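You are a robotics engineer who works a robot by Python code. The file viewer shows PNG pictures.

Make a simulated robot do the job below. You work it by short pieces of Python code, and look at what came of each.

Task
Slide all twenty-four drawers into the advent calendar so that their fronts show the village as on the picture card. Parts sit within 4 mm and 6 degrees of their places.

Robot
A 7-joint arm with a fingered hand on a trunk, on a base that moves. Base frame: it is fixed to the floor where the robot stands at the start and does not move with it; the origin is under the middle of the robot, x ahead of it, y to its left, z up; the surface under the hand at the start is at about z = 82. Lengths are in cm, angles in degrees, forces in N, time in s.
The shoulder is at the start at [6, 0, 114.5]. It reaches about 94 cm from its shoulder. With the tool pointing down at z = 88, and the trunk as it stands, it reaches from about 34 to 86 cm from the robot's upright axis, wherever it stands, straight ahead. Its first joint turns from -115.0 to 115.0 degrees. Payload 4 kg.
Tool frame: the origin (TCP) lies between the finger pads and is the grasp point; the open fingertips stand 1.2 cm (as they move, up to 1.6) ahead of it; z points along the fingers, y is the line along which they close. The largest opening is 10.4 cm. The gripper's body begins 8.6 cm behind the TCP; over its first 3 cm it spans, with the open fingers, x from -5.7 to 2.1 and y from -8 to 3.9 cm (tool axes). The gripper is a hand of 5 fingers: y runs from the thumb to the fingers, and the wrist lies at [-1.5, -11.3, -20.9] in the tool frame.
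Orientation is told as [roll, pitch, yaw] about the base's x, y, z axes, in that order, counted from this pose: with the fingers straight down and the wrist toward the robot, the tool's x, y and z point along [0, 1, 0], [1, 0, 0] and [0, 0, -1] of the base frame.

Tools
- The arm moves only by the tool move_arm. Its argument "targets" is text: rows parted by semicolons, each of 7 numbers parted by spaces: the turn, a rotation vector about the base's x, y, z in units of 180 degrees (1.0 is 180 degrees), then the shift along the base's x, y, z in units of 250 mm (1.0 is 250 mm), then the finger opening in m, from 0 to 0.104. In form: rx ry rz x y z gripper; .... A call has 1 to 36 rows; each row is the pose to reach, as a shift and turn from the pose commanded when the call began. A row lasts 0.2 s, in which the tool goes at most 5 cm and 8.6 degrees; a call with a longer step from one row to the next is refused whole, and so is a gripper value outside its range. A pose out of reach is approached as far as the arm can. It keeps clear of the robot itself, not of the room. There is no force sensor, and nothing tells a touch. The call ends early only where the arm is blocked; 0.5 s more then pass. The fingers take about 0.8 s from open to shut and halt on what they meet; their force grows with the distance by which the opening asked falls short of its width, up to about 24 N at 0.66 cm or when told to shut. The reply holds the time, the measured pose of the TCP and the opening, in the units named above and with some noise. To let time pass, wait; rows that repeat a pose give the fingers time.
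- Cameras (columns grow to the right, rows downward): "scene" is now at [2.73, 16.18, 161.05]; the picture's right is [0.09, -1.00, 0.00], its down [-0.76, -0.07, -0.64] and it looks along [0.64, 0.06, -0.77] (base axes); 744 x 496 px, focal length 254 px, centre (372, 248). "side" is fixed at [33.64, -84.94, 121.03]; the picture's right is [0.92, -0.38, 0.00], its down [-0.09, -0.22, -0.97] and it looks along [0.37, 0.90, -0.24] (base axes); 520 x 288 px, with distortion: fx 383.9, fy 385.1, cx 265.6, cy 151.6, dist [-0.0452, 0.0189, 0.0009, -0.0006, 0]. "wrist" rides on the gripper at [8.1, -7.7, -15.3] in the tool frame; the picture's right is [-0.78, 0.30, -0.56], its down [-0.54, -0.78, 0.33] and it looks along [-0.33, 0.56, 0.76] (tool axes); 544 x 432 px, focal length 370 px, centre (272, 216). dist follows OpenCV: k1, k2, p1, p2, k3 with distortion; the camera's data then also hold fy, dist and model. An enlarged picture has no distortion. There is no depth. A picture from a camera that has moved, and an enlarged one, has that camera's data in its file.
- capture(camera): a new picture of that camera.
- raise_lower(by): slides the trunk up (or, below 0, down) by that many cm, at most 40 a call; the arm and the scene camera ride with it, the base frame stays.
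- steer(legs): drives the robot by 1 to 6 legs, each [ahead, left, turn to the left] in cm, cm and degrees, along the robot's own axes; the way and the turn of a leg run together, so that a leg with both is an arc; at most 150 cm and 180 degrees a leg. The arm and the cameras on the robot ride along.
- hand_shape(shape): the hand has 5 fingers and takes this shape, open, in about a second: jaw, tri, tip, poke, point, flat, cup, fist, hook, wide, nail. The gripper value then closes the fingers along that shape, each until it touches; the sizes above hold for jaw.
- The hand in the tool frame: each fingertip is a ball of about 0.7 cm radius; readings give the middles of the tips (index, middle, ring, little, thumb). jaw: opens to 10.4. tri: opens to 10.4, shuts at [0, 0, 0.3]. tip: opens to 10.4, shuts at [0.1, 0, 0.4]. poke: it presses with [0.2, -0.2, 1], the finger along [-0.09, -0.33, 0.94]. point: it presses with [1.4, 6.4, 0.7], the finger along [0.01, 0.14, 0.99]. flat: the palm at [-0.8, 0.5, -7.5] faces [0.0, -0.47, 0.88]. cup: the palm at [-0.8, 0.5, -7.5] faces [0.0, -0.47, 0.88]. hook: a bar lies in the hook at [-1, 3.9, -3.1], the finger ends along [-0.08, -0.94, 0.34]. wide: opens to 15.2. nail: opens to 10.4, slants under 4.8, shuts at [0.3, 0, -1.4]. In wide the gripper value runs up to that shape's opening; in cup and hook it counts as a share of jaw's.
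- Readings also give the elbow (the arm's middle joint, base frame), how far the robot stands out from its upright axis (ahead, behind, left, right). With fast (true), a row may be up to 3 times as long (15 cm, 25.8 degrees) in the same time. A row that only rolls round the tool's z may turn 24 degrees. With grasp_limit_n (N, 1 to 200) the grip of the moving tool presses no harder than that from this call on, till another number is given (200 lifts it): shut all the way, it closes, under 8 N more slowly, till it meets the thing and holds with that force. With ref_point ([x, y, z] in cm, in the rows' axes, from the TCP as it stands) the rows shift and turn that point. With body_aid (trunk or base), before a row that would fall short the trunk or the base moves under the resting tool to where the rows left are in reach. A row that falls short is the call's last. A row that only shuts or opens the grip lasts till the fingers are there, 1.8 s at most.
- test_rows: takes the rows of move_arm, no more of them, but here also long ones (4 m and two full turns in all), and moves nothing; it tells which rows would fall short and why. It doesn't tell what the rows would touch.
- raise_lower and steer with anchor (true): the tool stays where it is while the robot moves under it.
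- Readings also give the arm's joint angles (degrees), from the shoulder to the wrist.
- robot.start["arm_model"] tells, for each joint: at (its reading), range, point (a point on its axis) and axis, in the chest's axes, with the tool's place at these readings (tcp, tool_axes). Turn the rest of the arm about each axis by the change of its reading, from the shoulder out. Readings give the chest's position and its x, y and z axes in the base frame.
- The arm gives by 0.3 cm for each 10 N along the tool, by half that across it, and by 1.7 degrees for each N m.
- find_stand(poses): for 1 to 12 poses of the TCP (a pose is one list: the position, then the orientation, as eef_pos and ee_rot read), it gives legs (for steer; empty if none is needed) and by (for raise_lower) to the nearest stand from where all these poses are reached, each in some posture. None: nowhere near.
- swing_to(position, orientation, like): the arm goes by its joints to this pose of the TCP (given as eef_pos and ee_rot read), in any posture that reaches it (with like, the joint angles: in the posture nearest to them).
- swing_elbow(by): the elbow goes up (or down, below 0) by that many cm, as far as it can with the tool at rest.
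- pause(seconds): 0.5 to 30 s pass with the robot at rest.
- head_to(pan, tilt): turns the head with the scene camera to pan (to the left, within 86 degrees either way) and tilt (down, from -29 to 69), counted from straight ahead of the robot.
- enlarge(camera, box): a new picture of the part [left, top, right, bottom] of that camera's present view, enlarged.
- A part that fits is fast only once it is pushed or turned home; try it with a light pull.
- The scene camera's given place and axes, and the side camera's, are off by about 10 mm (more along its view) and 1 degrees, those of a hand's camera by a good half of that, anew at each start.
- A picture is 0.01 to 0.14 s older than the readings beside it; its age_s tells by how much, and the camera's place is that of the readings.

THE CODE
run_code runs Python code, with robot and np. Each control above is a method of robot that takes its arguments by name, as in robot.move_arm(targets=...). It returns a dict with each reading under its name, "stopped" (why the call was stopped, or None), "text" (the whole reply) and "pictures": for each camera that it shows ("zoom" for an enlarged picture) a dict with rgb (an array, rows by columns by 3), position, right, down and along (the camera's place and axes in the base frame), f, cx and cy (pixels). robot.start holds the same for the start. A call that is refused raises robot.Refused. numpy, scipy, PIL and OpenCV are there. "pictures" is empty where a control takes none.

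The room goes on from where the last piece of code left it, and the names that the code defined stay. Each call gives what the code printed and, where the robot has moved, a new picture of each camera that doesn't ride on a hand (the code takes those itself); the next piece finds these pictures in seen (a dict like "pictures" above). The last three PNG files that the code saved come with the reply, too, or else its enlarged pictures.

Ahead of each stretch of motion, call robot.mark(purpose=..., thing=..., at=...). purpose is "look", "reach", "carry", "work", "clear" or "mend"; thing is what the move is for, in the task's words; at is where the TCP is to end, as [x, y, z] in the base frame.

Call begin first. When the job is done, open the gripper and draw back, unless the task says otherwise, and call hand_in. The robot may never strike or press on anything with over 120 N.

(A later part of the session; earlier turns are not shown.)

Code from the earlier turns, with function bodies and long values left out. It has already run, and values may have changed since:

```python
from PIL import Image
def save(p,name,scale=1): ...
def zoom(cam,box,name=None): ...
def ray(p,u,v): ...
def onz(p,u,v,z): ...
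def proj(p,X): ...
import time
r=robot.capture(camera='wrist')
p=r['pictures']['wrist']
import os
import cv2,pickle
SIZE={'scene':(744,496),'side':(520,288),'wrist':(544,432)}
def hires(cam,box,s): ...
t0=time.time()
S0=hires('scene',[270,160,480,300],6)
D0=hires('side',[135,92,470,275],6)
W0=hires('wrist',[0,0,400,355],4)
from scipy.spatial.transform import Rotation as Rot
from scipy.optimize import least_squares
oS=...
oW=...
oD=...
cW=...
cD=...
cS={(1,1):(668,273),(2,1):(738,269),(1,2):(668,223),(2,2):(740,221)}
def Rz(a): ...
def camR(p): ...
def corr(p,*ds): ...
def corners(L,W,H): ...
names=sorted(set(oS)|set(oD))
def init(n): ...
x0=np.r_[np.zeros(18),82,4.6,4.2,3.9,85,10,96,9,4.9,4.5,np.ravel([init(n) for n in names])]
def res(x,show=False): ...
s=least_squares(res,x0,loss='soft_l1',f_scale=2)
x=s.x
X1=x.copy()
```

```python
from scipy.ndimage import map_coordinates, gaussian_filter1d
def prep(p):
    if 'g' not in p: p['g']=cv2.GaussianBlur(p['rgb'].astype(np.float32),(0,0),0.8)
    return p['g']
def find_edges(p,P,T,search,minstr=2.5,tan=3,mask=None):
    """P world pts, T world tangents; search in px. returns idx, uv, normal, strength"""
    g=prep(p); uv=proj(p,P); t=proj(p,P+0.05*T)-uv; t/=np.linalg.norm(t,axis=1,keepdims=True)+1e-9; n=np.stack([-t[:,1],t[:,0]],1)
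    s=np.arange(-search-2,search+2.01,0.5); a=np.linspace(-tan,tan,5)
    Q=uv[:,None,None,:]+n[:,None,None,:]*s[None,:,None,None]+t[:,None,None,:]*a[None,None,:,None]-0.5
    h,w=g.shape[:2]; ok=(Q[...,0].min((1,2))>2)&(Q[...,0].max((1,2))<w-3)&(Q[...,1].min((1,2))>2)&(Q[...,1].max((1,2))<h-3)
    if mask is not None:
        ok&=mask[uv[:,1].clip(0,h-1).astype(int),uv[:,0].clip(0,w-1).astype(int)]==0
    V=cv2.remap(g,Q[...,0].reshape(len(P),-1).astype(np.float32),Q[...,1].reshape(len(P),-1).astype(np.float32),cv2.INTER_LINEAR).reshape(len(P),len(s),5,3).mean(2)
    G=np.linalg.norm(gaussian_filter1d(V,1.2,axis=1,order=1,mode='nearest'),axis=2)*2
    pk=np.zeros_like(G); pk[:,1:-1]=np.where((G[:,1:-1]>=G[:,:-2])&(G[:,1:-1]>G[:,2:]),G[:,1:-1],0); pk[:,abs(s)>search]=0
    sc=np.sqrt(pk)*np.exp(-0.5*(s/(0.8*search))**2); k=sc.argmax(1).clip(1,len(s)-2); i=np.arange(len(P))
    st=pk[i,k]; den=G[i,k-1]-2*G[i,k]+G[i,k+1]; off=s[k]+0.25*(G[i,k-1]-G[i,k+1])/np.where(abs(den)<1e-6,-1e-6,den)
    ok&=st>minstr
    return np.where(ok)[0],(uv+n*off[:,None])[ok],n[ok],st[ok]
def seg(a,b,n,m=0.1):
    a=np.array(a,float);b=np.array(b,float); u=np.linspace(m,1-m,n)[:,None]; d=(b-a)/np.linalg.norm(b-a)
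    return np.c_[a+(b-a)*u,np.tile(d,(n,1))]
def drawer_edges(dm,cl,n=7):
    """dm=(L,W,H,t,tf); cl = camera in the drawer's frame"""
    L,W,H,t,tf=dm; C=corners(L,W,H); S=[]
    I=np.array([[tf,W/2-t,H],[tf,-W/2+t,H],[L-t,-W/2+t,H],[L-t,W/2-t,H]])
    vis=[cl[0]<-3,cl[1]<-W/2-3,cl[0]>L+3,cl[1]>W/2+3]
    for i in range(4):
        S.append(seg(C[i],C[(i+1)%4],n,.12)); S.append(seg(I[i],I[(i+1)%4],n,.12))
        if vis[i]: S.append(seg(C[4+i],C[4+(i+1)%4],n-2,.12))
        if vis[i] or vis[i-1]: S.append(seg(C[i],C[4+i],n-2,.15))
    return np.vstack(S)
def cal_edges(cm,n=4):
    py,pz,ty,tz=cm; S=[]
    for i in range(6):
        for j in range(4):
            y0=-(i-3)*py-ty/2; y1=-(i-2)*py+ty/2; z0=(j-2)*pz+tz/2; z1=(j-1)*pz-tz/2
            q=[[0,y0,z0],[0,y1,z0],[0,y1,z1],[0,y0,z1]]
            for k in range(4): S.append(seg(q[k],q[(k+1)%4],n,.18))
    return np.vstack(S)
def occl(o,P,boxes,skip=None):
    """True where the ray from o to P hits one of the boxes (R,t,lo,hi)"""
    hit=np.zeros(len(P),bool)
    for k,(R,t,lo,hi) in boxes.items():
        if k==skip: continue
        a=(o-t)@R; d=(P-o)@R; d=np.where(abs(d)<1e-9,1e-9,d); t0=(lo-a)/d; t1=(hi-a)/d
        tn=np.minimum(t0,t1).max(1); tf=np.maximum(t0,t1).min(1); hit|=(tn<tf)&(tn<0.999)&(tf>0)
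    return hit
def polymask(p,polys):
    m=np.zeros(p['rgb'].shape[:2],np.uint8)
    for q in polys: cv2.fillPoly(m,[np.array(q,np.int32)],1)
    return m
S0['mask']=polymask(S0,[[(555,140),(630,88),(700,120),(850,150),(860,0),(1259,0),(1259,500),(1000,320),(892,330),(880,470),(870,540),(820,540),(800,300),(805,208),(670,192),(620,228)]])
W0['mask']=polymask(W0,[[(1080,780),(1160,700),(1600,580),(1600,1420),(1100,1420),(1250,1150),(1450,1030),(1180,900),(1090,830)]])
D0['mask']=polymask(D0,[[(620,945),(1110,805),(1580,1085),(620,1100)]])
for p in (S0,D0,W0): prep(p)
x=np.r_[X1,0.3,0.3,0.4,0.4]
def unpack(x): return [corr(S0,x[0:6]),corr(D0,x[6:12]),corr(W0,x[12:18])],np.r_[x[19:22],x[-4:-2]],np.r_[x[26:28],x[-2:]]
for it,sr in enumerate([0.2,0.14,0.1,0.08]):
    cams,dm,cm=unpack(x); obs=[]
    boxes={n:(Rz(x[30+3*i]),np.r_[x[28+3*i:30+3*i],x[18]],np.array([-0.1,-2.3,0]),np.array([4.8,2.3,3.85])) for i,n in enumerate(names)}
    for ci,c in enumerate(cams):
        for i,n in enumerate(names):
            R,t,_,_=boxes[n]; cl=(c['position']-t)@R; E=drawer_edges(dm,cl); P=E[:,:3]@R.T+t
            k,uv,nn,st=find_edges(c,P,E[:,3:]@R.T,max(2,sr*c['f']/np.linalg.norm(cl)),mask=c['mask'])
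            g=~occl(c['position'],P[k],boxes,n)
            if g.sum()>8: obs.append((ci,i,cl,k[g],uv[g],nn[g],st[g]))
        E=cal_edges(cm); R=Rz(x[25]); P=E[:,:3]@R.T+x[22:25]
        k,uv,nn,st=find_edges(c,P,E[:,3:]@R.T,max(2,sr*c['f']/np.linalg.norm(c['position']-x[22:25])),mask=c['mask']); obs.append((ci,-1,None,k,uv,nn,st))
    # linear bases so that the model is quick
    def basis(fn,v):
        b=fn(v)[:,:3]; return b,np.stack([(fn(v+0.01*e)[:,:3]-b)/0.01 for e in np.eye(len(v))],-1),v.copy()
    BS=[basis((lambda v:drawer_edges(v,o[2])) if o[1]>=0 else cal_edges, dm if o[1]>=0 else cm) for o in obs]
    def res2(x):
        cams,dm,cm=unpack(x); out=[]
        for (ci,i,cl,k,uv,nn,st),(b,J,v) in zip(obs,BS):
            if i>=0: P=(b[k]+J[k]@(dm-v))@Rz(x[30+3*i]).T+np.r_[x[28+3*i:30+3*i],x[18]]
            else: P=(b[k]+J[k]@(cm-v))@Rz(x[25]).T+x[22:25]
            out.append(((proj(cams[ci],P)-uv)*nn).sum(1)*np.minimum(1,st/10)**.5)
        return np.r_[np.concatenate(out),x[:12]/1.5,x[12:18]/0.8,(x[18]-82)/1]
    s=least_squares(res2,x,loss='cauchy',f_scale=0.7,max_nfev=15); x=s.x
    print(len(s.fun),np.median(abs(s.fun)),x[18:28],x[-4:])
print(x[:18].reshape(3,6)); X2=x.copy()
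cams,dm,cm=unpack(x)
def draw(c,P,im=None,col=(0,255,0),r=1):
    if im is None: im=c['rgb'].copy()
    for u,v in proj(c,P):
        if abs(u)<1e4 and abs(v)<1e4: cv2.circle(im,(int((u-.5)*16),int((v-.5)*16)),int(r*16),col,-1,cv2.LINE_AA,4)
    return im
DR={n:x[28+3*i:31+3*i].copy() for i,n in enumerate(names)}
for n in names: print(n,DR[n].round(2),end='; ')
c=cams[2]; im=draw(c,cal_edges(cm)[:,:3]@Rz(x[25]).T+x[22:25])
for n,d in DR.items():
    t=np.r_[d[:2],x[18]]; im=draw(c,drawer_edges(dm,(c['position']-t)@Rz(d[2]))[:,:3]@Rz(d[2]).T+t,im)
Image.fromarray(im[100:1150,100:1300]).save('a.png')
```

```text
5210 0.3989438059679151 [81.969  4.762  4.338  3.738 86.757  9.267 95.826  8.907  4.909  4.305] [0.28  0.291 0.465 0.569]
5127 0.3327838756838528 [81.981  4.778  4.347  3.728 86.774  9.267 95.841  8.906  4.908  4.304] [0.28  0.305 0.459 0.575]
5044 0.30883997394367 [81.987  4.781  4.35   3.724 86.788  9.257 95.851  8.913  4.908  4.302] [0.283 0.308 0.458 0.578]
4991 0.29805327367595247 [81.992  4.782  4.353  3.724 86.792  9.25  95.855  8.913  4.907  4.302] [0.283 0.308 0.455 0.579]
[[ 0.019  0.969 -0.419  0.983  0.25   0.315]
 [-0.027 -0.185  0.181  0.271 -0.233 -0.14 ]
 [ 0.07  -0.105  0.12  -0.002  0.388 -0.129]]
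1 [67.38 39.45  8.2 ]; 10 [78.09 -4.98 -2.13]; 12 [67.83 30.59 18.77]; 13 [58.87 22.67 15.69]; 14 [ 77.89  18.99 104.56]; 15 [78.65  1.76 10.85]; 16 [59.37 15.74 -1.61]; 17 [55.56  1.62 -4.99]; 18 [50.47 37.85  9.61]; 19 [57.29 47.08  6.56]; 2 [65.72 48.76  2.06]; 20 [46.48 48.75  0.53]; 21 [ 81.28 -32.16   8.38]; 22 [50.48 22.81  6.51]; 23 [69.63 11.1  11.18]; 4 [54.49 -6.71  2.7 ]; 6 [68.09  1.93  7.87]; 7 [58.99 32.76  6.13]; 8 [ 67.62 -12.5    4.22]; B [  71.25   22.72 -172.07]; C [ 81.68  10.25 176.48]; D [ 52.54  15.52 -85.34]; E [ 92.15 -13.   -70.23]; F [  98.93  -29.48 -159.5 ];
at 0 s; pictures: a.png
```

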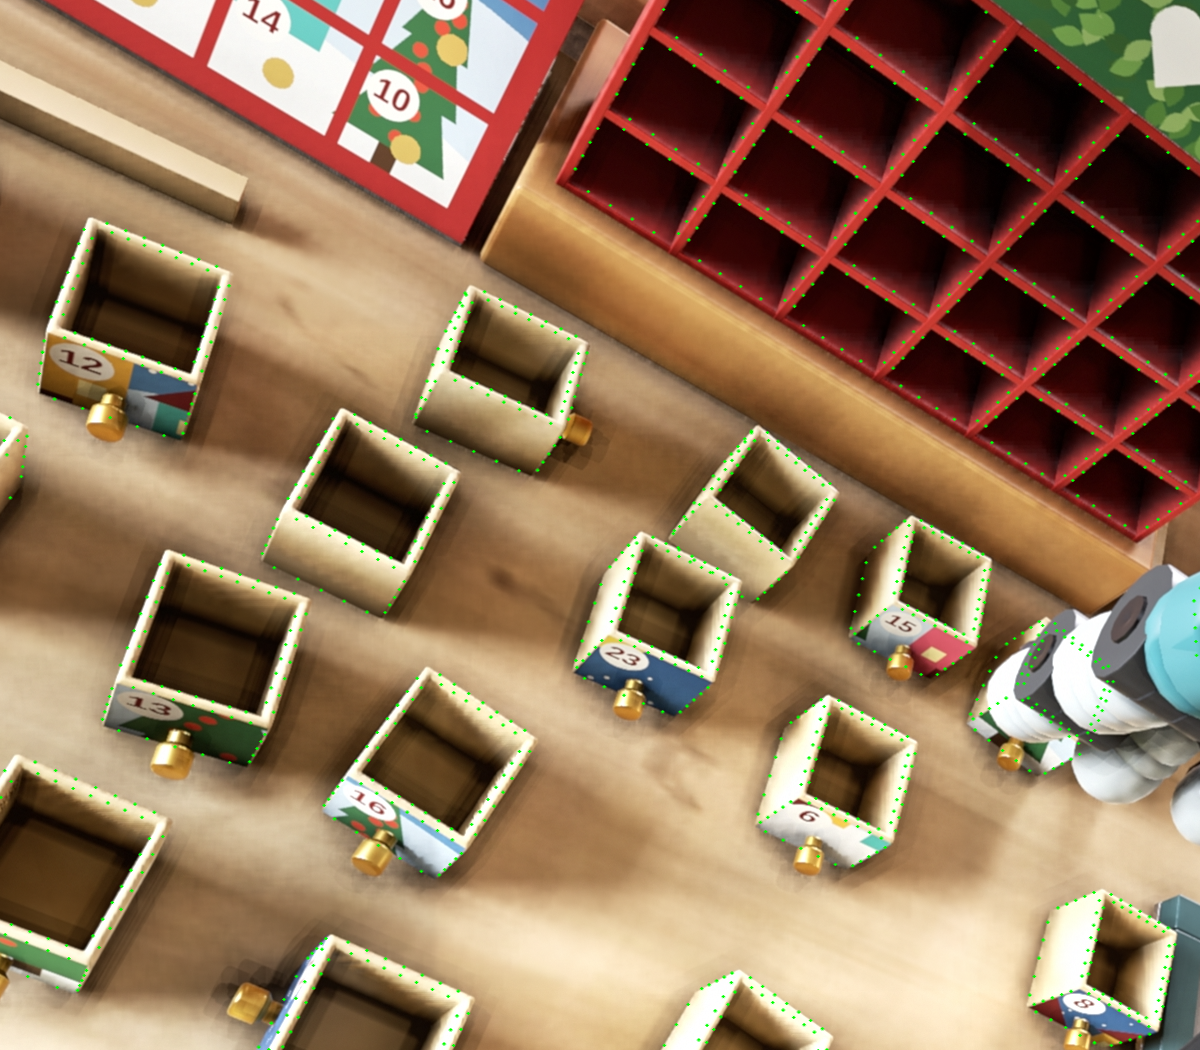

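```python
p=zoom('wrist',[215,5,305,77]); save(p,'a.png',2)
p=zoom('side',[305,115,365,148]); save(p,'b.png',2)
def knob_pts(k0=0.65,k1=1.5,r=0.6,h=1.45,n=16):
    a=np.linspace(0,2*np.pi,n,endpoint=False)
    return np.vstack([np.c_[np.full(n,-k),r*np.cos(a),h+r*np.sin(a)] for k in(k0,k1)])
ZT=X2[18]
def crop(c,im,X,half,out=300):
    u,v=proj(c,X)[0]; h=half*c['f']/np.linalg.norm(c['position']-X); k=out/(2*h)
    return cv2.warpAffine(im,np.array([[k,0,(0.5-u)*k+out/2-.5],[0,k,(0.5-v)*k+out/2-.5]]),(out,out),flags=cv2.INTER_CUBIC)
def cropcam(c,X,half,out=300):
    u,v=proj(c,X)[0]; h=half*c['f']/np.linalg.norm(c['position']-X); k=out/(2*h)
    q=dict(c); q.pop('g',None); q.pop('mask',None); q.update(rgb=crop(c,c['rgb'],X,half,out),f=c['f']*k,cx=(c['cx']-u)*k+out/2,cy=(c['cy']-v)*k+out/2); return q
ims=[]
for ci,n in [(1,'4'),(1,'6'),(1,'21'),(1,'18'),(2,'22'),(2,'D'),(2,'12'),(0,'22')]:
    d=DR[n]; t=np.r_[d[:2],ZT]; P=knob_pts()@Rz(d[2]).T+t; q=cropcam(cams[ci],P.mean(0),1.6); ims.append(draw(q,P,r=1.5))
Image.fromarray(np.vstack([np.hstack(ims[:4]),np.hstack(ims[4:])])).save('c.png')
```

```text
at 0 s; pictures: a.png, b.png, c.png
```

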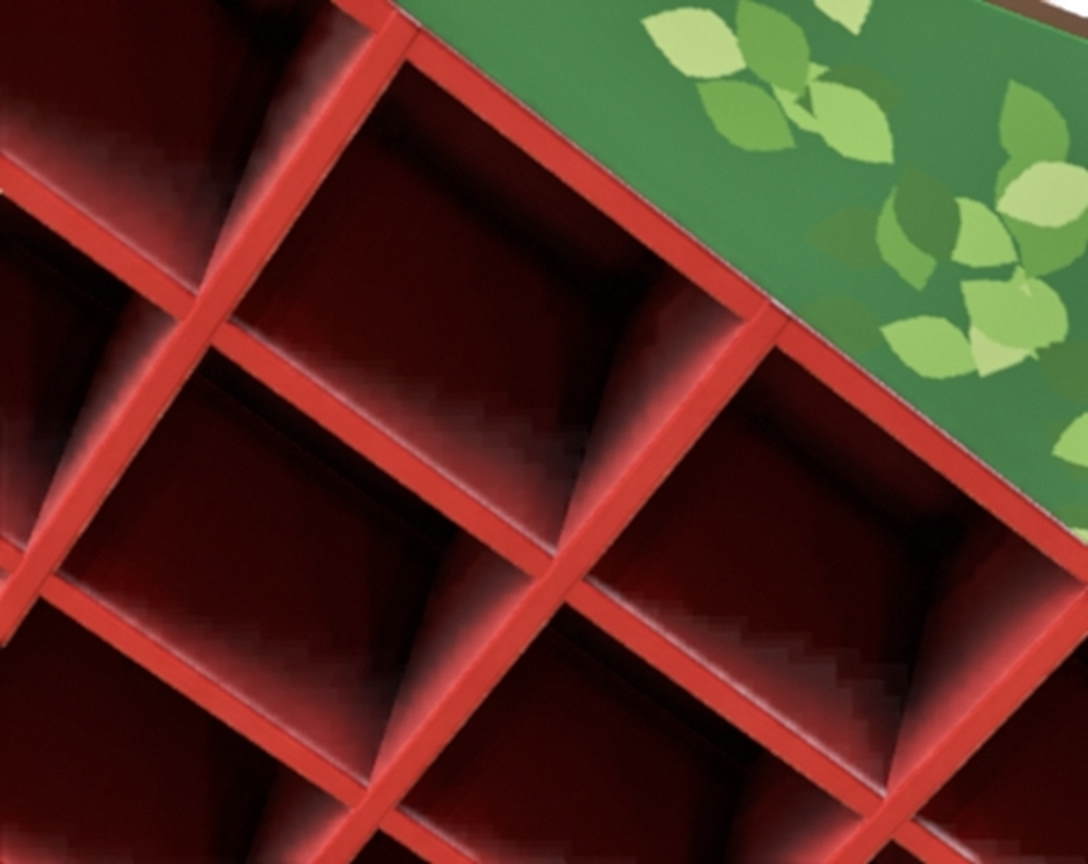

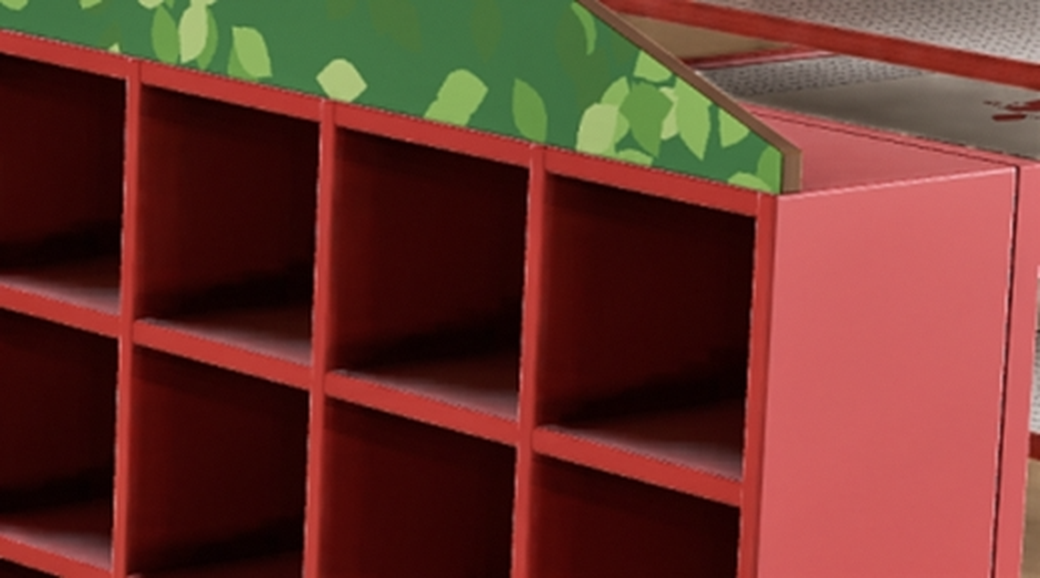

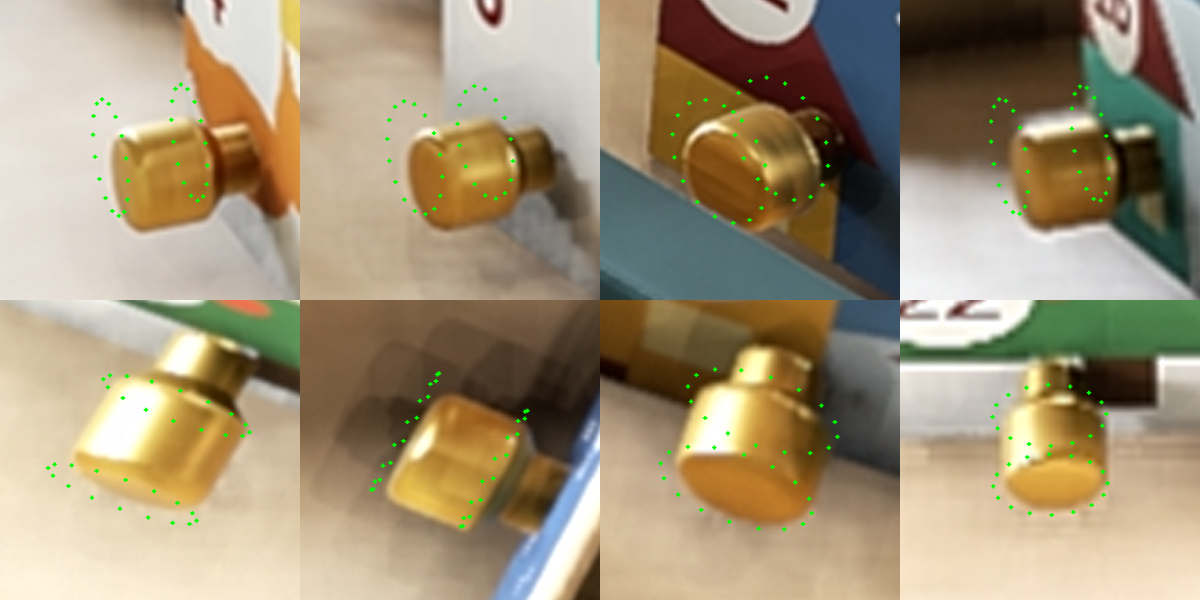

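```python
robot.mark(purpose='reach',thing='drawer knob (hand to a fingertip pinch)',at=[46.9,10.3,117.6])
r=robot.hand_shape(shape='tip'); print(r['text']); LAST=r
zoom('side',[100,0,240,90],'a.png')
save(robot.capture(camera='wrist')['pictures']['wrist'],'b.png')
```

```text
t: 0.9
eef_pos: [46.8, 10.34, 118.71]
ee_rot: [0.0, 0.1, 0.0]
gripper_width: 10.34
shape: tip
fingertips: [[0.03, 5.71, 0.33], [-0.92, -0.39, -4.33], [-2.5, -0.79, -4.99], [-3.59, -0.88, -5.48], [-0.03, -5.95, 0.11]]
joint angles: [-20.2, -4.2, -3.6, 112.2, -16.8, 37.3, 26.7]
elbow: [3.86, -0.89, 149.45]
trunk travel left (down, up): [-72.5, 26.5]
robot x, y, heading: [0.05, -0.16, -0.1]
stands out: [53.6, 27.6, 27.6, 27.6]
chest position: [0.2, 0.16, 115.5]
chest axes: [[1.0, 0.0, -0.0006], [0.0, 1.0, -0.0008], [0.0006, 0.0008, 1.0]]
head pan, tilt: [5.1, 50.1]
at 1 s; pictures: scene, side, a.png, b.png
```

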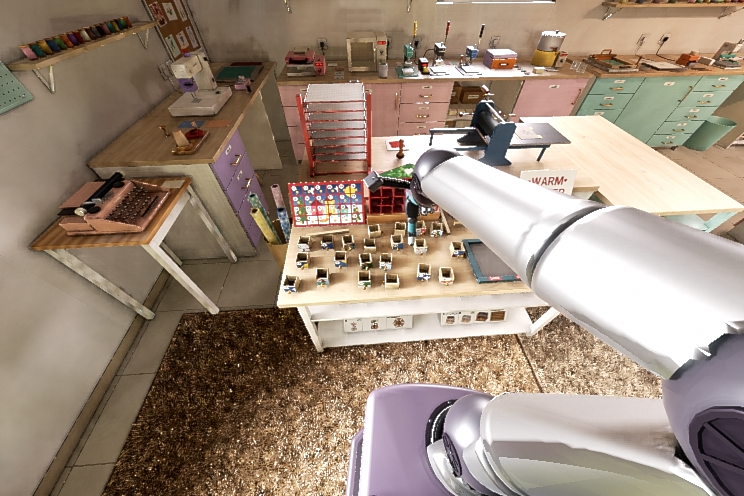

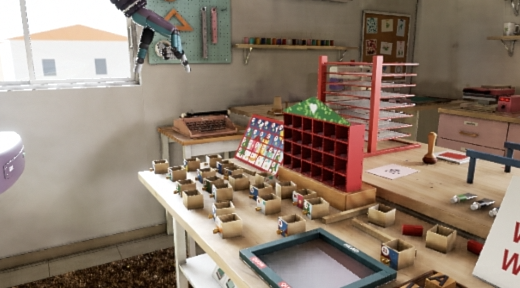

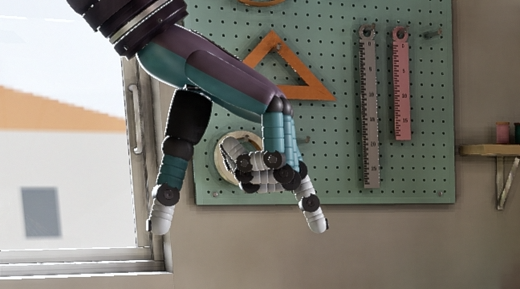

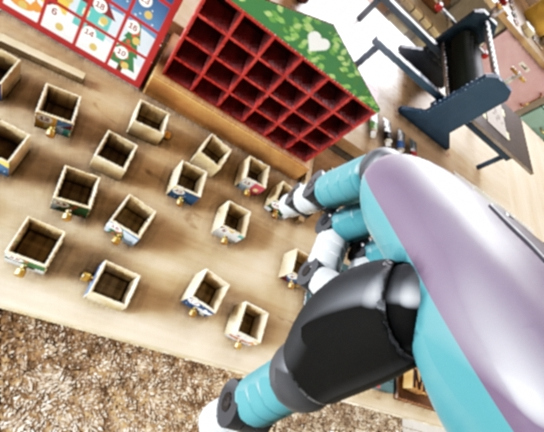

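```python
R0=np.array([[0,1,0],[1,0,0],[0,0,-1.]]).T
def rpy2R(e): return Rot.from_euler('xyz',e,degrees=True).as_matrix()@R0
def R2rpy(R): return Rot.from_matrix(R@R0.T).as_euler('xyz',degrees=True)
def Rg(psi,a,roll=0):
    a=np.radians(a); M=np.array([[np.sin(a),0,np.cos(a)],[0,-1,0],[np.cos(a),0,-np.sin(a)]]).T
    return Rz(psi)@Rot.from_euler('x',roll,degrees=True).as_matrix()@M
AM=robot.start['arm_model']; q0=np.array(AM['at']); AP=np.array(AM['point']); AX=np.array(AM['axis']); AX/=np.linalg.norm(AX,axis=1,keepdims=True); RG=np.array(AM['range'])
def fk(q):
    R=np.eye(3); t=np.zeros(3); pts=[]
    for i in range(7):
        pts.append(R@AP[i]+t); Ri=Rot.from_rotvec(AX[i]*np.radians(q[i]-q0[i])).as_matrix(); t=R@(AP[i]-Ri@AP[i])+t; R=R@Ri
    return R@np.array(AM['tcp'])+t,R@np.array(AM['tool_axes']).T,np.array(pts)
def ik(p,R,chest,qs,head=0):
    pl=Rz(-head)@(np.array(p)-chest); Rl=Rz(-head)@R
    def f(q):
        a,b,_=fk(q); return np.r_[a-pl,Rot.from_matrix(b@Rl.T).as_rotvec()*30,0.002*(q-qs),0.01*q[2]]
    s=least_squares(f,np.clip(qs,RG[:,0]+1,RG[:,1]-1),bounds=(RG[:,0],RG[:,1])); return s.x,np.linalg.norm(s.fun[:6])
print(fk(np.array(LAST['joint angles']))[0]+LAST['chest position'],LAST['eef_pos'])
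CAL=np.r_[X2[22:26]]; PY,PZ=X2[26:28]
CARD=[[11,17,1,20,19,9],[3,24,8,21,7,23],[13,15,5,12,18,16],[22,2,4,6,14,10]]
def cellrc(n):
    for r_,row in enumerate(CARD):
        if int(n) in row: return 3-r_,row.index(int(n))
KN=np.array([-0.98,0,1.25])
def cell0(n):  # drawer origin when home (centred in the cell)
    j,i=cellrc(n); return CAL[:3]+Rz(CAL[3])@[0,-(i-2.5)*PY,(j-1.5)*PZ-3.72/2]
tests=[(n,np.r_[DR[n][:2],ZT]+Rz(DR[n][2])@KN,Rg(DR[n][2],47)) for n in['20','2','22','4','8','10','21','D','14']]+[('c%d'%n,cell0(n)+Rz(CAL[3])@KN,Rg(CAL[3],47)) for n in(11,9,22,10)]
for chest in([8,10,115.5],[8,5,115.5],[8,10,108]):
    print(chest)
    for n,p,R in tests:
        q,e=ik(p,R,np.array(chest),np.array([-20,30,0,80,-30,40,60.])); print('  ',n,q.round(0),round(e,2))
print(robot.find_stand(poses=[[*map(float,p),*map(float,R2rpy(R))] for n,p,R in tests[1:]])['text'])
```

```text
[ 46.946  10.251 117.62 ] [46.8, 10.34, 118.71]
[8, 10, 115.5]
   20 [-103.   86.  -53.   76.   12.   64.  172.] 0.02
   2 [-71.  86. -38.  51. -14.  64. 172.] 0.02
   22 [-98.  81. -48. 122.   1.  13. 172.] 0.01
   4 [ 11.  60.  -3. 130.  28. -61.  65.] 0.0
   8 [ 16.  61.  -3. 106.  30. -41.  52.] 0.0
   10 [-32.  84. -54.  86.  10.   1. 128.] 0.01
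   21 [31. 78. -7. 55. 17. -8. 51.] 0.0
   D [-64. 113. -92.  73.  65. 113. 172.] 0.09
   14 [ 12.  76.   4.  61.  73.  47. -66.] 0.0
   c11 [-22.  53.  -2.  72. -68.  47. 163.] 0.0
   c9 [  3.  53.  -3.  71. -74.  27. 153.] 0.0
   c22 [-33.  69. -22.  68. -58.  34. 172.] 0.03
   c10 [-12.  71. -28.  68. -69.  13. 172.] 0.05
[8, 5, 115.5]
   20 [-100.   89.  -56.   63.   14.   73.  172.] 0.02
   2 [-66.  91. -32.  33. -19.  76. 172.] 0.03
   22 [-100.   79.  -48.  116.    1.   22.  172.] 0.01
   4 [ -1.  60.  -3. 131.  38. -61.  68.] 0.0
   8 [  9.  60.  -3. 108.  38. -44.  51.] 0.0
   10 [-36.  82. -50.  86. -34.   7. 172.] 0.02
   21 [ 27.  75.  -6.  64.  28. -13.  41.] 0.0
   D [-67. 112. -93.  73.  66. 115. 172.] 2.46
   14 [  7.  75.   4.  63.  78.  44. -67.] 0.0
   c11 [-27.  56.  -2.  66. -65.  52. 162.] 0.0
   c9 [ -2.  53.  -3.  71. -73.  31. 155.] 0.0
   c22 [-32.  70. -13.  63. -62.  43. 172.] 0.02
   c10 [-15.  70. -25.  68. -69.  18. 172.] 0.04
[8, 10, 108]
   20 [-103.   74.  -51.   81.    2.   67.  172.] 0.02
   2 [-69.  74. -31.  57. -25.  67. 172.] 0.02
   22 [-100.   67.  -55.  128.  -11.   17.  172.] 0.01
   4 [ 12.  43.  -3. 136.  31. -52.  59.] 0.0
   8 [ 16.  48.  -3. 111.  35. -35.  45.] 0.0
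   10 [-30.  70. -50.  91. -47.   5. 172.] 0.03
   21 [ 29.  69. -10.  61.   5.  -3.  64.] 0.01
   D [-64.  97. -83.  78.  47. 107. 172.] 0.04
   14 [ 12.  66.   4.  66.  70.  49. -61.] 0.0
   c11 [-22.  46.  -2.  70. -62.  51. 153.] 0.0
   c9 [  3.  47.  -3.  69. -60.  31. 137.] 0.0
   c22 [-22.  58.  -2.  71. -73.  46. 170.] 0.0
   c10 [  3.  59.  -2.  71. -84.  27. 165.] 0.0
legs: [[15.0, 7.5, 0.0]]
by: 0.0
at 1 s; pictures: scene, side
```

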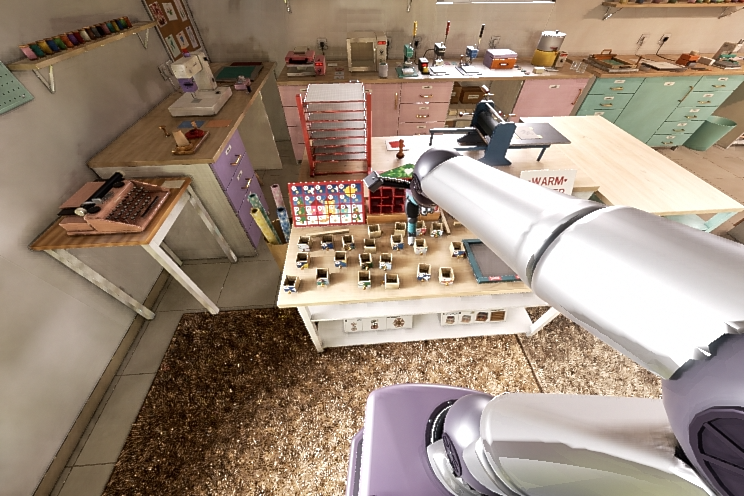

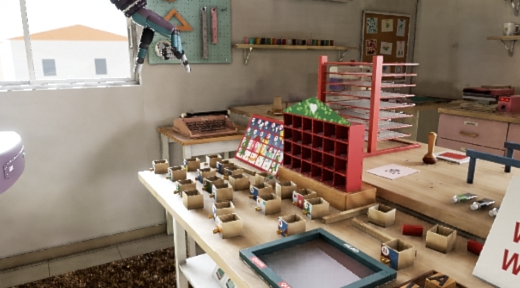

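```python
tests=[(n,np.r_[DR[n][:2],ZT]+Rz(DR[n][2])@KN,Rg(DR[n][2],47)) for n in['20','2','18','22','17','4','8','23','10','21','D','14']]+[('c%d'%n,cell0(n)+Rz(CAL[3])@KN,Rg(CAL[3],47)) for n in(11,9,22,10)]
for chest in([9,8,115.5],[9,8,125]):
    print(chest)
    for n,p,R in tests:
        q,e=ik(p,R,np.array(chest),np.array([-20,60,0,80,100,-40,0.])); print('  ',n,q.round(0),round(e,2),(fk(q)[2][3]+chest).round(0))
# table edge
c=cams[0]
for uv in [(60,838),(560,836),(1259,787)]: print(onz(c,*uv,ZT))
for uv in [(22,484),(640,1020)]: print(onz(cams[1],*uv,ZT))
```

```text
[9, 8, 115.5]
   20 [-73.  72.   1.  72. 133. -78.  26.] 0.0 [ 25.  40. 126.]
   2 [-56.  82.   1.  47. 124. -77.   6.] 0.0 [ 34.  37. 120.]
   18 [-65.  62.   1.  99. 114. -61.  36.] 0.0 [ 28.  36. 131.]
   22 [-53.  59.   0. 121.  95. -55.  57.] 0.0 [ 33.  32. 133.]
   17 [-14.  59.   0. 127.  63. -57.  64.] 0.0 [ 44.  15. 132.]
   4 [ 11.  60.   0. 132.  31. -65.  64.] 0.0 [ 45.   2. 132.]
   8 [ 17.  60.   1. 109.  32. -45.  49.] 0.0 [ 44.  -1. 132.]
   23 [-17.  61.   0. 107.  62. -48.  43.] 0.0 [ 44.  17. 132.]
   10 [  1.  66.  -1.  88.  70. -40.  27.] 0.0 [ 47.   8. 129.]
   21 [ 35.  76.   4.  62.  31. -13.  27.] 0.0 [ 43. -11. 123.]
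   D [-27.  71.   1.  73. 164. -89.  46.] 0.0 [ 44.  23. 126.]
   14 [  8.  74.   1.  65.  80.  47. -70.] 0.0 [ 48.   3. 124.]
   c11 [-23.  52.   0.  72. 110. -50. -15.] 0.0 [ 40.  19. 136.]
   c9 [  2.  51.  -0.  74. 102. -30. -23.] 0.0 [ 42.   7. 136.]
   c22 [-23.  67.  -0.  69. 101. -47.  -0.] 0.0 [ 45.  20. 128.]
   c10 [  2.  66.  -1.  71.  82. -29.   1.] 0.0 [ 47.   7. 129.]
[9, 8, 125]
   20 [-73.  85.   1.  61. 133. -76.  28.] 0.0 [ 25.  41. 127.]
   2 [-56.  97.   1.  32. 124. -77.   6.] 0.0 [ 34.  37. 120.]
   18 [-65.  77.   1.  89. 111. -59.  42.] 0.0 [ 29.  39. 132.]
   22 [-53.  76.   0. 110.  90. -55.  65.] 0.0 [ 35.  35. 132.]
   17 [-14.  77.   0. 116.  59. -60.  71.] 0.0 [ 48.  16. 132.]
   4 [ 10.  79.  -0. 120.  30. -70.  68.] 0.0 [ 49.   2. 131.]
   8 [ 17.  76.   0.  99.  29. -50.  54.] 0.0 [ 47.  -2. 132.]
   23 [-17.  76.   0.  97.  58. -51.  50.] 0.0 [ 47.  18. 132.]
   10 [  1.  80.  -1.  79.  66. -42.  33.] 0.0 [ 49.   8. 130.]
   21 [ 34.  90.   3.  50.  24. -15.  35.] 0.0 [ 44. -12. 124.]
   D [-27.  85.   1.  63. 163. -86.  48.] 0.0 [ 46.  24. 127.]
   14 [  8.  88.   1.  54.  83.  47. -74.] 0.0 [ 50.   3. 125.]
   c11 [-23.  63.   0.  71. 103. -47.  -4.] 0.0 [ 44.  20. 140.]
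   c9 [  2.  62.  -1.  72.  86. -29.  -4.] 0.0 [ 46.   7. 140.]
   c22 [-23.  80.  -0.  61.  96. -46.   6.] 0.0 [ 47.  21. 130.]
   c10 [  2.  79.  -1.  63.  73. -30.  11.] 0.0 [ 49.   7. 131.]
[43.187 51.622 81.992]
[45.712 22.68  81.992]
[ 52.415 -18.5    81.992]
[41.389 51.494 81.992]
[ 55.32  -19.932  81.992]
at 1 s; pictures: none, as the robot has not moved
```

```python
def knobpos(n): return np.r_[DR[n][:2],ZT]+Rz(DR[n][2])@KN
def mark(purpose,thing,at): robot.mark(purpose=purpose,thing=thing,at=[round(float(v),1) for v in at])
A=47
R=Rg(DR['17'][2],A); p=knobpos('17')+Rz(DR['17'][2])@[-3,0,11]
mark('reach','drawer 17',p)
r=robot.steer(legs=[[9,8,0]]); print(r['text'])
q,e=ik(p,R,np.array(r['chest position']),np.array([-14,50,0,127,63,-57,64.])); print(q,e)
r=robot.swing_to(position=[float(v) for v in p],orientation=[float(v) for v in R2rpy(R)],like=[float(v) for v in q]); print(r['text']); print(p,R2rpy(R)); LAST=r
CMD=[p.copy(),R.copy()]
save(robot.capture(camera='wrist')['pictures']['wrist'],'a.png',1.5)
```

```text
t: 2.6
eef_pos: [55.89, 18.25, 118.64]
ee_rot: [0.0, 0.1, 0.0]
gripper_width: 10.39
shape: tip
fingertips: [[0.0, 5.82, 0.22], [-0.92, -0.35, -4.79], [-2.44, -0.67, -5.56], [-3.62, -0.84, -6.27], [0.04, -5.92, 0.16]]
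joint angles: [-20.2, -4.2, -3.6, 112.2, -16.7, 37.4, 26.6]
elbow: [12.95, 7.0, 149.24]
trunk travel left (down, up): [-72.5, 26.5]
robot x, y, heading: [9.2, 7.74, -0.3]
stands out: [53.6, 27.6, 27.6, 27.6]
chest position: [9.02, 8.22, 115.58]
chest axes: [[1.0, -0.0018, -0.0006], [0.0018, 1.0, -0.0008], [0.0006, 0.0008, 1.0]]
head pan, tilt: [5.1, 50.1]
[-16.068  34.533   0.093 139.87   72.974 -52.505  50.472] 0.0005678821683848717
Traceback (most recent call last):
  File "code13", line 8, in <module>
    r=robot.swing_to(position=[float(v) for v in p],orientation=[float(v) for v in R2rpy(R)],like=[float(v) for v in q]); print(r['text']); print(p,R2rpy(R)); LAST=r
Refused: it found no way there; nothing moved
at 3 s; pictures: scene, side
```

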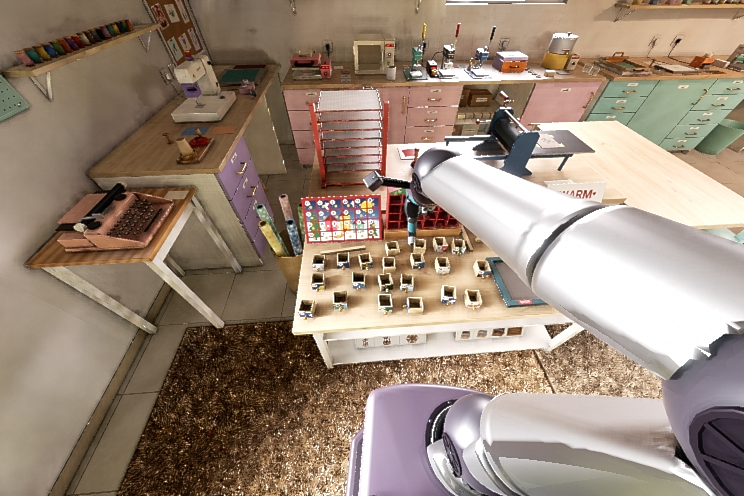

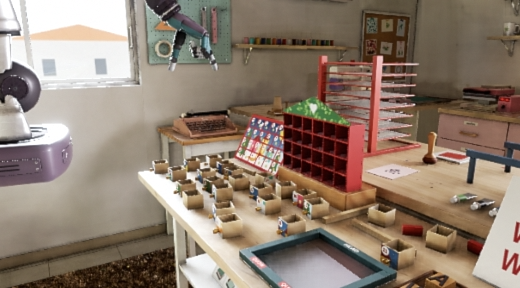

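```python
LAST=r
S1=hires('scene',[292,170,500,320],6); W1=hires('wrist',[0,0,400,355],4)
qn=np.array(r['joint angles']); ch=np.array(r['chest position'])
for u in np.linspace(0,1,6): print((fk(qn+(q-qn)*u)[0]+ch).round(1))
def row(p,R,g,base=None):
    b=base or CMD
    return ' '.join('%.6f'%v for v in np.r_[Rot.from_matrix(R@b[1].T).as_rotvec()/np.pi,(np.array(p)-b[0])/25,g/100])
CMD=[np.array(r['eef_pos']),rpy2R(r['ee_rot'])]
for pp in [p,p+[4,0,4],knobpos('17'),knobpos('22')]:
    print(pp,robot.test_rows(targets=row(pp,R,2.5))['text'])
```

```text
[ 55.7  18.3 117.7]
[ 57.4  24.2 111.7]
[ 59.5  25.4 106.9]
[ 60.6  21.2 101.8]
[58.5 12.5 96.8]
[51.6  2.  94.2]
[51.599  1.965 94.242] would fall short: row 1 (row 1: joint 6, 7 at its end (1 is at the shoulder); short by 4.9 cm and 18.0 degrees; another posture of the arm reaches the last pose; with body_aid the robot looks for a place from which the rows are in reach)
fingertips at the last pose, as now bent (base frame): [[51.1, -3.9, 94.1], [47.7, 2.5, 97.1], [46.0, 3.1, 96.6], [44.8, 3.3, 96.3], [52.2, 7.9, 94.1]]
[55.599  1.965 98.242] would fall short: row 1 (row 1: joint 6, 7 at its end (1 is at the shoulder); short by 2.7 cm and 11.0 degrees; another posture of the arm reaches the last pose; with body_aid the robot looks for a place from which the rows are in reach)
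fingertips at the last pose, as now bent (base frame): [[55.1, -3.9, 98.1], [51.7, 2.5, 101.1], [50.0, 3.1, 100.6], [48.8, 3.3, 100.3], [56.2, 7.9, 98.1]]
[54.587  1.704 83.242] would fall short: row 1 (row 1: joint 5, 6, 7 at its end (1 is at the shoulder); short by 3.1 cm and 9.0 degrees; another posture of the arm reaches the last pose; with body_aid the robot looks for a place from which the rows are in reach)
fingertips at the last pose, as now bent (base frame): [[54.1, -4.2, 83.1], [50.7, 2.3, 86.1], [49.0, 2.8, 85.6], [47.7, 3.0, 85.3], [55.2, 7.6, 83.1]]
[49.501 22.7   83.242] every row is in reach
fingertips at the last pose, as now bent (base frame): [[49.0, 16.8, 83.1], [45.6, 23.3, 86.1], [43.9, 23.8, 85.6], [42.7, 24.0, 85.3], [50.1, 28.6, 83.1]]
at 3 s; pictures: scene, side, 080_zoom.png, 081_zoom.png, 082_zoom.png
```

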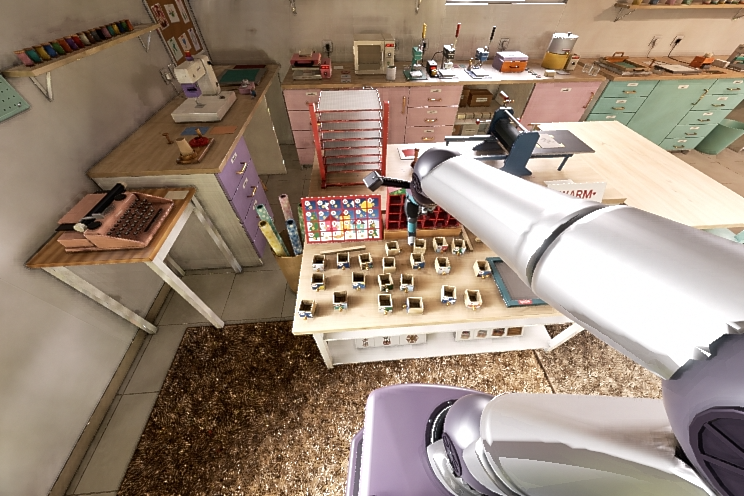

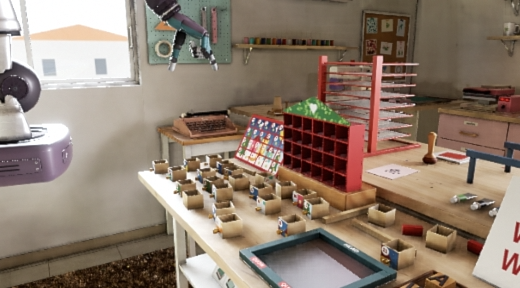

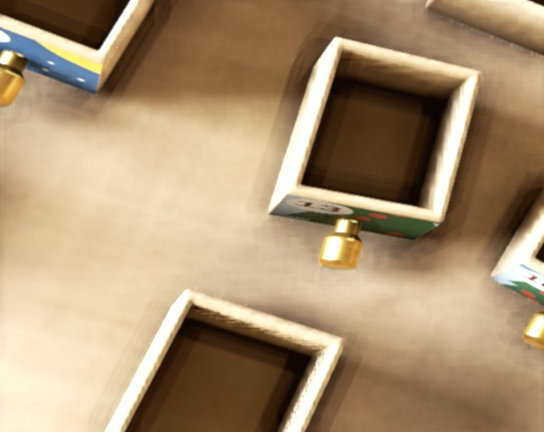

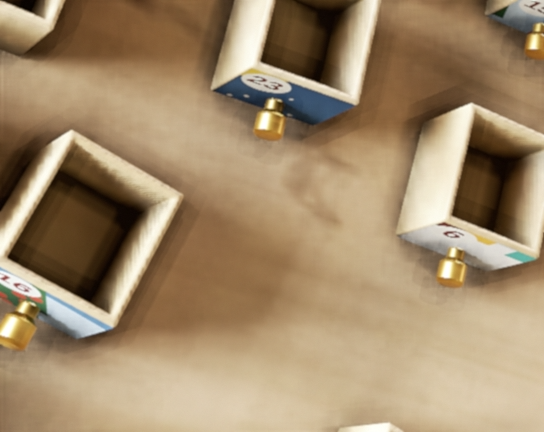

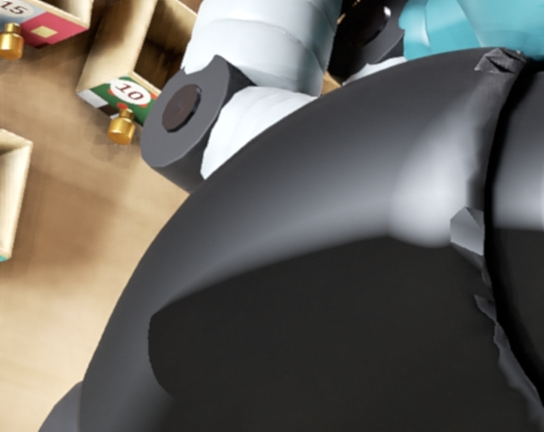

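```python
def tiny(): Image.new('RGB',(8,8)).save('t.png')
def timed(path,vmax=4.2,wmax=7.8,acc=0.5,vcap=None):
    """path: dense list of (p,R,g). returns rows (p,R,g) with smooth start and stop. vcap: cap in cm/row per sample"""
    P=np.array([a[0] for a in path]); RR=Rot.from_matrix(np.array([a[1] for a in path])); G=np.array([a[2] for a in path])
    dp=np.linalg.norm(np.diff(P,axis=0),axis=1); da=np.degrees((RR[1:]*RR[:-1].inv()).magnitude())
    ds=np.maximum(np.maximum(dp/vmax,da/wmax),1e-6); v=np.ones(len(P))
    if vcap is not None: v=np.minimum(v,np.array(vcap)/vmax)
    v[0]=v[-1]=0.02
    for i in range(1,len(v)): v[i]=min(v[i],np.sqrt(v[i-1]**2+2*acc*ds[i-1]))
    for i in range(len(v)-2,-1,-1): v[i]=min(v[i],np.sqrt(v[i+1]**2+2*acc*ds[i]))
    t=np.r_[0,np.cumsum(2*ds/(v[1:]+v[:-1]))]; n=int(np.ceil(t[-1]-1e-6)); tt=np.linspace(0,t[-1],n+1)[1:]
    from scipy.spatial.transform import Slerp
    Rs=Slerp(t,RR)(np.minimum(tt,t[-1])).as_matrix()
    return [(np.array([np.interp(a,t,P[:,k]) for k in range(3)]),Rs[i],float(np.interp(a,t,G))) for i,a in enumerate(tt)]
def txt(rows): return '; '.join(row(*a) for a in rows)
R=Rg(DR['17'][2],A); p=knobpos('17')+Rz(DR['17'][2])@[-2,0,5]
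qe,e=ik(p,R,ch,np.array([-14,50,0,127,63,-57,64.])); print(qe,e)
path=[]; qq=qn.copy(); pa_,Ra_,_=fk(qn); pa_=pa_+ch
for u in np.linspace(0,1,60):
    w=qn+(qe-qn)*u
    tp=pa_+(p-pa_)*np.array([u,u,u**1.4])+np.array([5,4,0])*np.sin(np.pi*u)
    def f(y):
        z=w.copy(); z[[0,1,3]]=y; return fk(z)[0]+ch-tp
    y=least_squares(f,qq[[0,1,3]]).x; qq=w.copy(); qq[[0,1,3]]=y
    a,b,_=fk(qq); path.append((a+ch+(CMD[0]-pa_)*(1-u),b,10.4+(2.6-10.4)*min(1,u*1.5)))
    if round(u*59)%10==0: print(qq.round(0),(a+ch).round(1))
path[-1]=(p,R,2.6)
rows=timed(path); print(len(rows)); print(robot.test_rows(targets=txt(rows))['text']); tiny()
```

```text
[-15.242  49.08    0.053 134.626  65.786 -55.765  61.23 ] 9.912315860709658e-05
[-20.  -4.  -4. 112. -17.  37.  27.] [ 55.7  18.3 117.7]
[-12.  -3.  -3. 119.  -3.  22.  32.] [ 57.7  17.6 115.2]
[ -8.   1.  -2. 127.  11.   6.  38.] [ 59.   16.2 111.2]
[ -7.   8.  -2. 133.  25. -10.  44.] [ 59.1  14.  106.3]
[ -8.  17.  -1. 138.  39. -26.  50.] [ 57.8  10.6 100.6]
[-12.  31.  -1. 139.  53. -42.  56.] [55.4  6.2 94.3]
18
every row is in reach
fingertips at the last pose, as now bent (base frame): [[52.1, -4.0, 88.1], [48.7, 2.4, 91.1], [47.0, 3.0, 90.6], [45.7, 3.2, 90.3], [53.2, 7.8, 88.1]]
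at 3 s; pictures: scene, side, t.png
```

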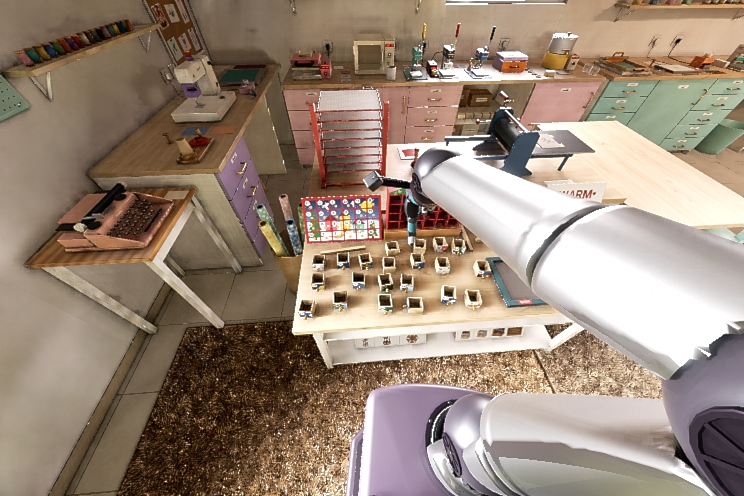

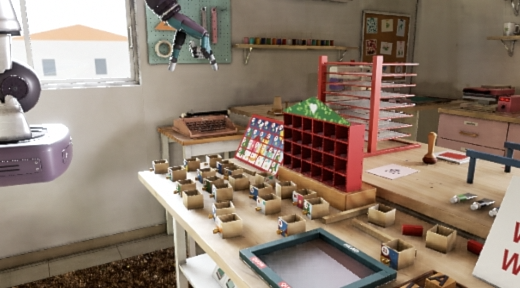

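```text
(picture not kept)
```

```python
LOG=[]
def go(rows,**kw):
    global LAST,CMD
    assert len(rows)<=36,len(rows)
    r=robot.move_arm(targets=txt(rows),**kw); LAST=r; CMD=[rows[-1][0].copy(),rows[-1][1].copy()]
    e=np.array(r['eef_pos'])-CMD[0]; er=np.degrees(Rot.from_matrix(rpy2R(r['ee_rot'])@CMD[1].T).as_rotvec())
    LOG.append((CMD[0],CMD[1],e,er,r['joint angles'],r['chest position']))
    print('t',r['t'],'rows',len(rows),'err',e.round(2),er.round(1),'g',r['gripper_width'],'q',np.round(r['joint angles']).astype(int),'chest z',r['chest position'][2],'STOPPED '+str(r['stopped']) if r['stopped'] else '')
    if r['stopped'] or 'short' in r['text']: print(r['text'])
    return r
mark('reach','drawer 17',p)
r=go(rows); print(r['text'])
W2=hires('wrist',[0,0,544,432],2); save(W2,'a.png')
```

```text
t 7.4 rows 18 err [ 0.07 -0.02 -0.09] [-0.2  0.   0.1] g 2.49 q [-25  52  -9 134  66 -50  67] chest z 115.55 
t: 7.4
eef_pos: [52.66, 1.86, 88.15]
ee_rot: [43.0, -0.2, -94.9]
gripper_width: 2.49
shape: tip
fingertips: [[0.04, 2.05, 0.46], [-0.93, -0.43, -4.73], [-2.55, -0.65, -5.59], [-3.65, -0.76, -6.2], [-0.01, -2.12, 0.31]]
joint angles: [-25.0, 52.0, -9.1, 134.1, 65.5, -49.7, 67.3]
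elbow: [40.21, 19.53, 136.0]
joints allow a turn about the tool's z of: [230.0, -120.0]
trunk travel left (down, up): [-72.5, 26.5]
robot x, y, heading: [9.21, 7.76, -0.3]
stands out: [45.3, 27.6, 27.6, 27.6]
chest position: [9.15, 8.23, 115.55]
chest axes: [[1.0, -0.0018, -0.0013], [0.0018, 1.0, -0.001], [0.0013, 0.001, 1.0]]
head pan, tilt: [5.1, 50.1]
at 7 s; pictures: scene, side, a.png
```

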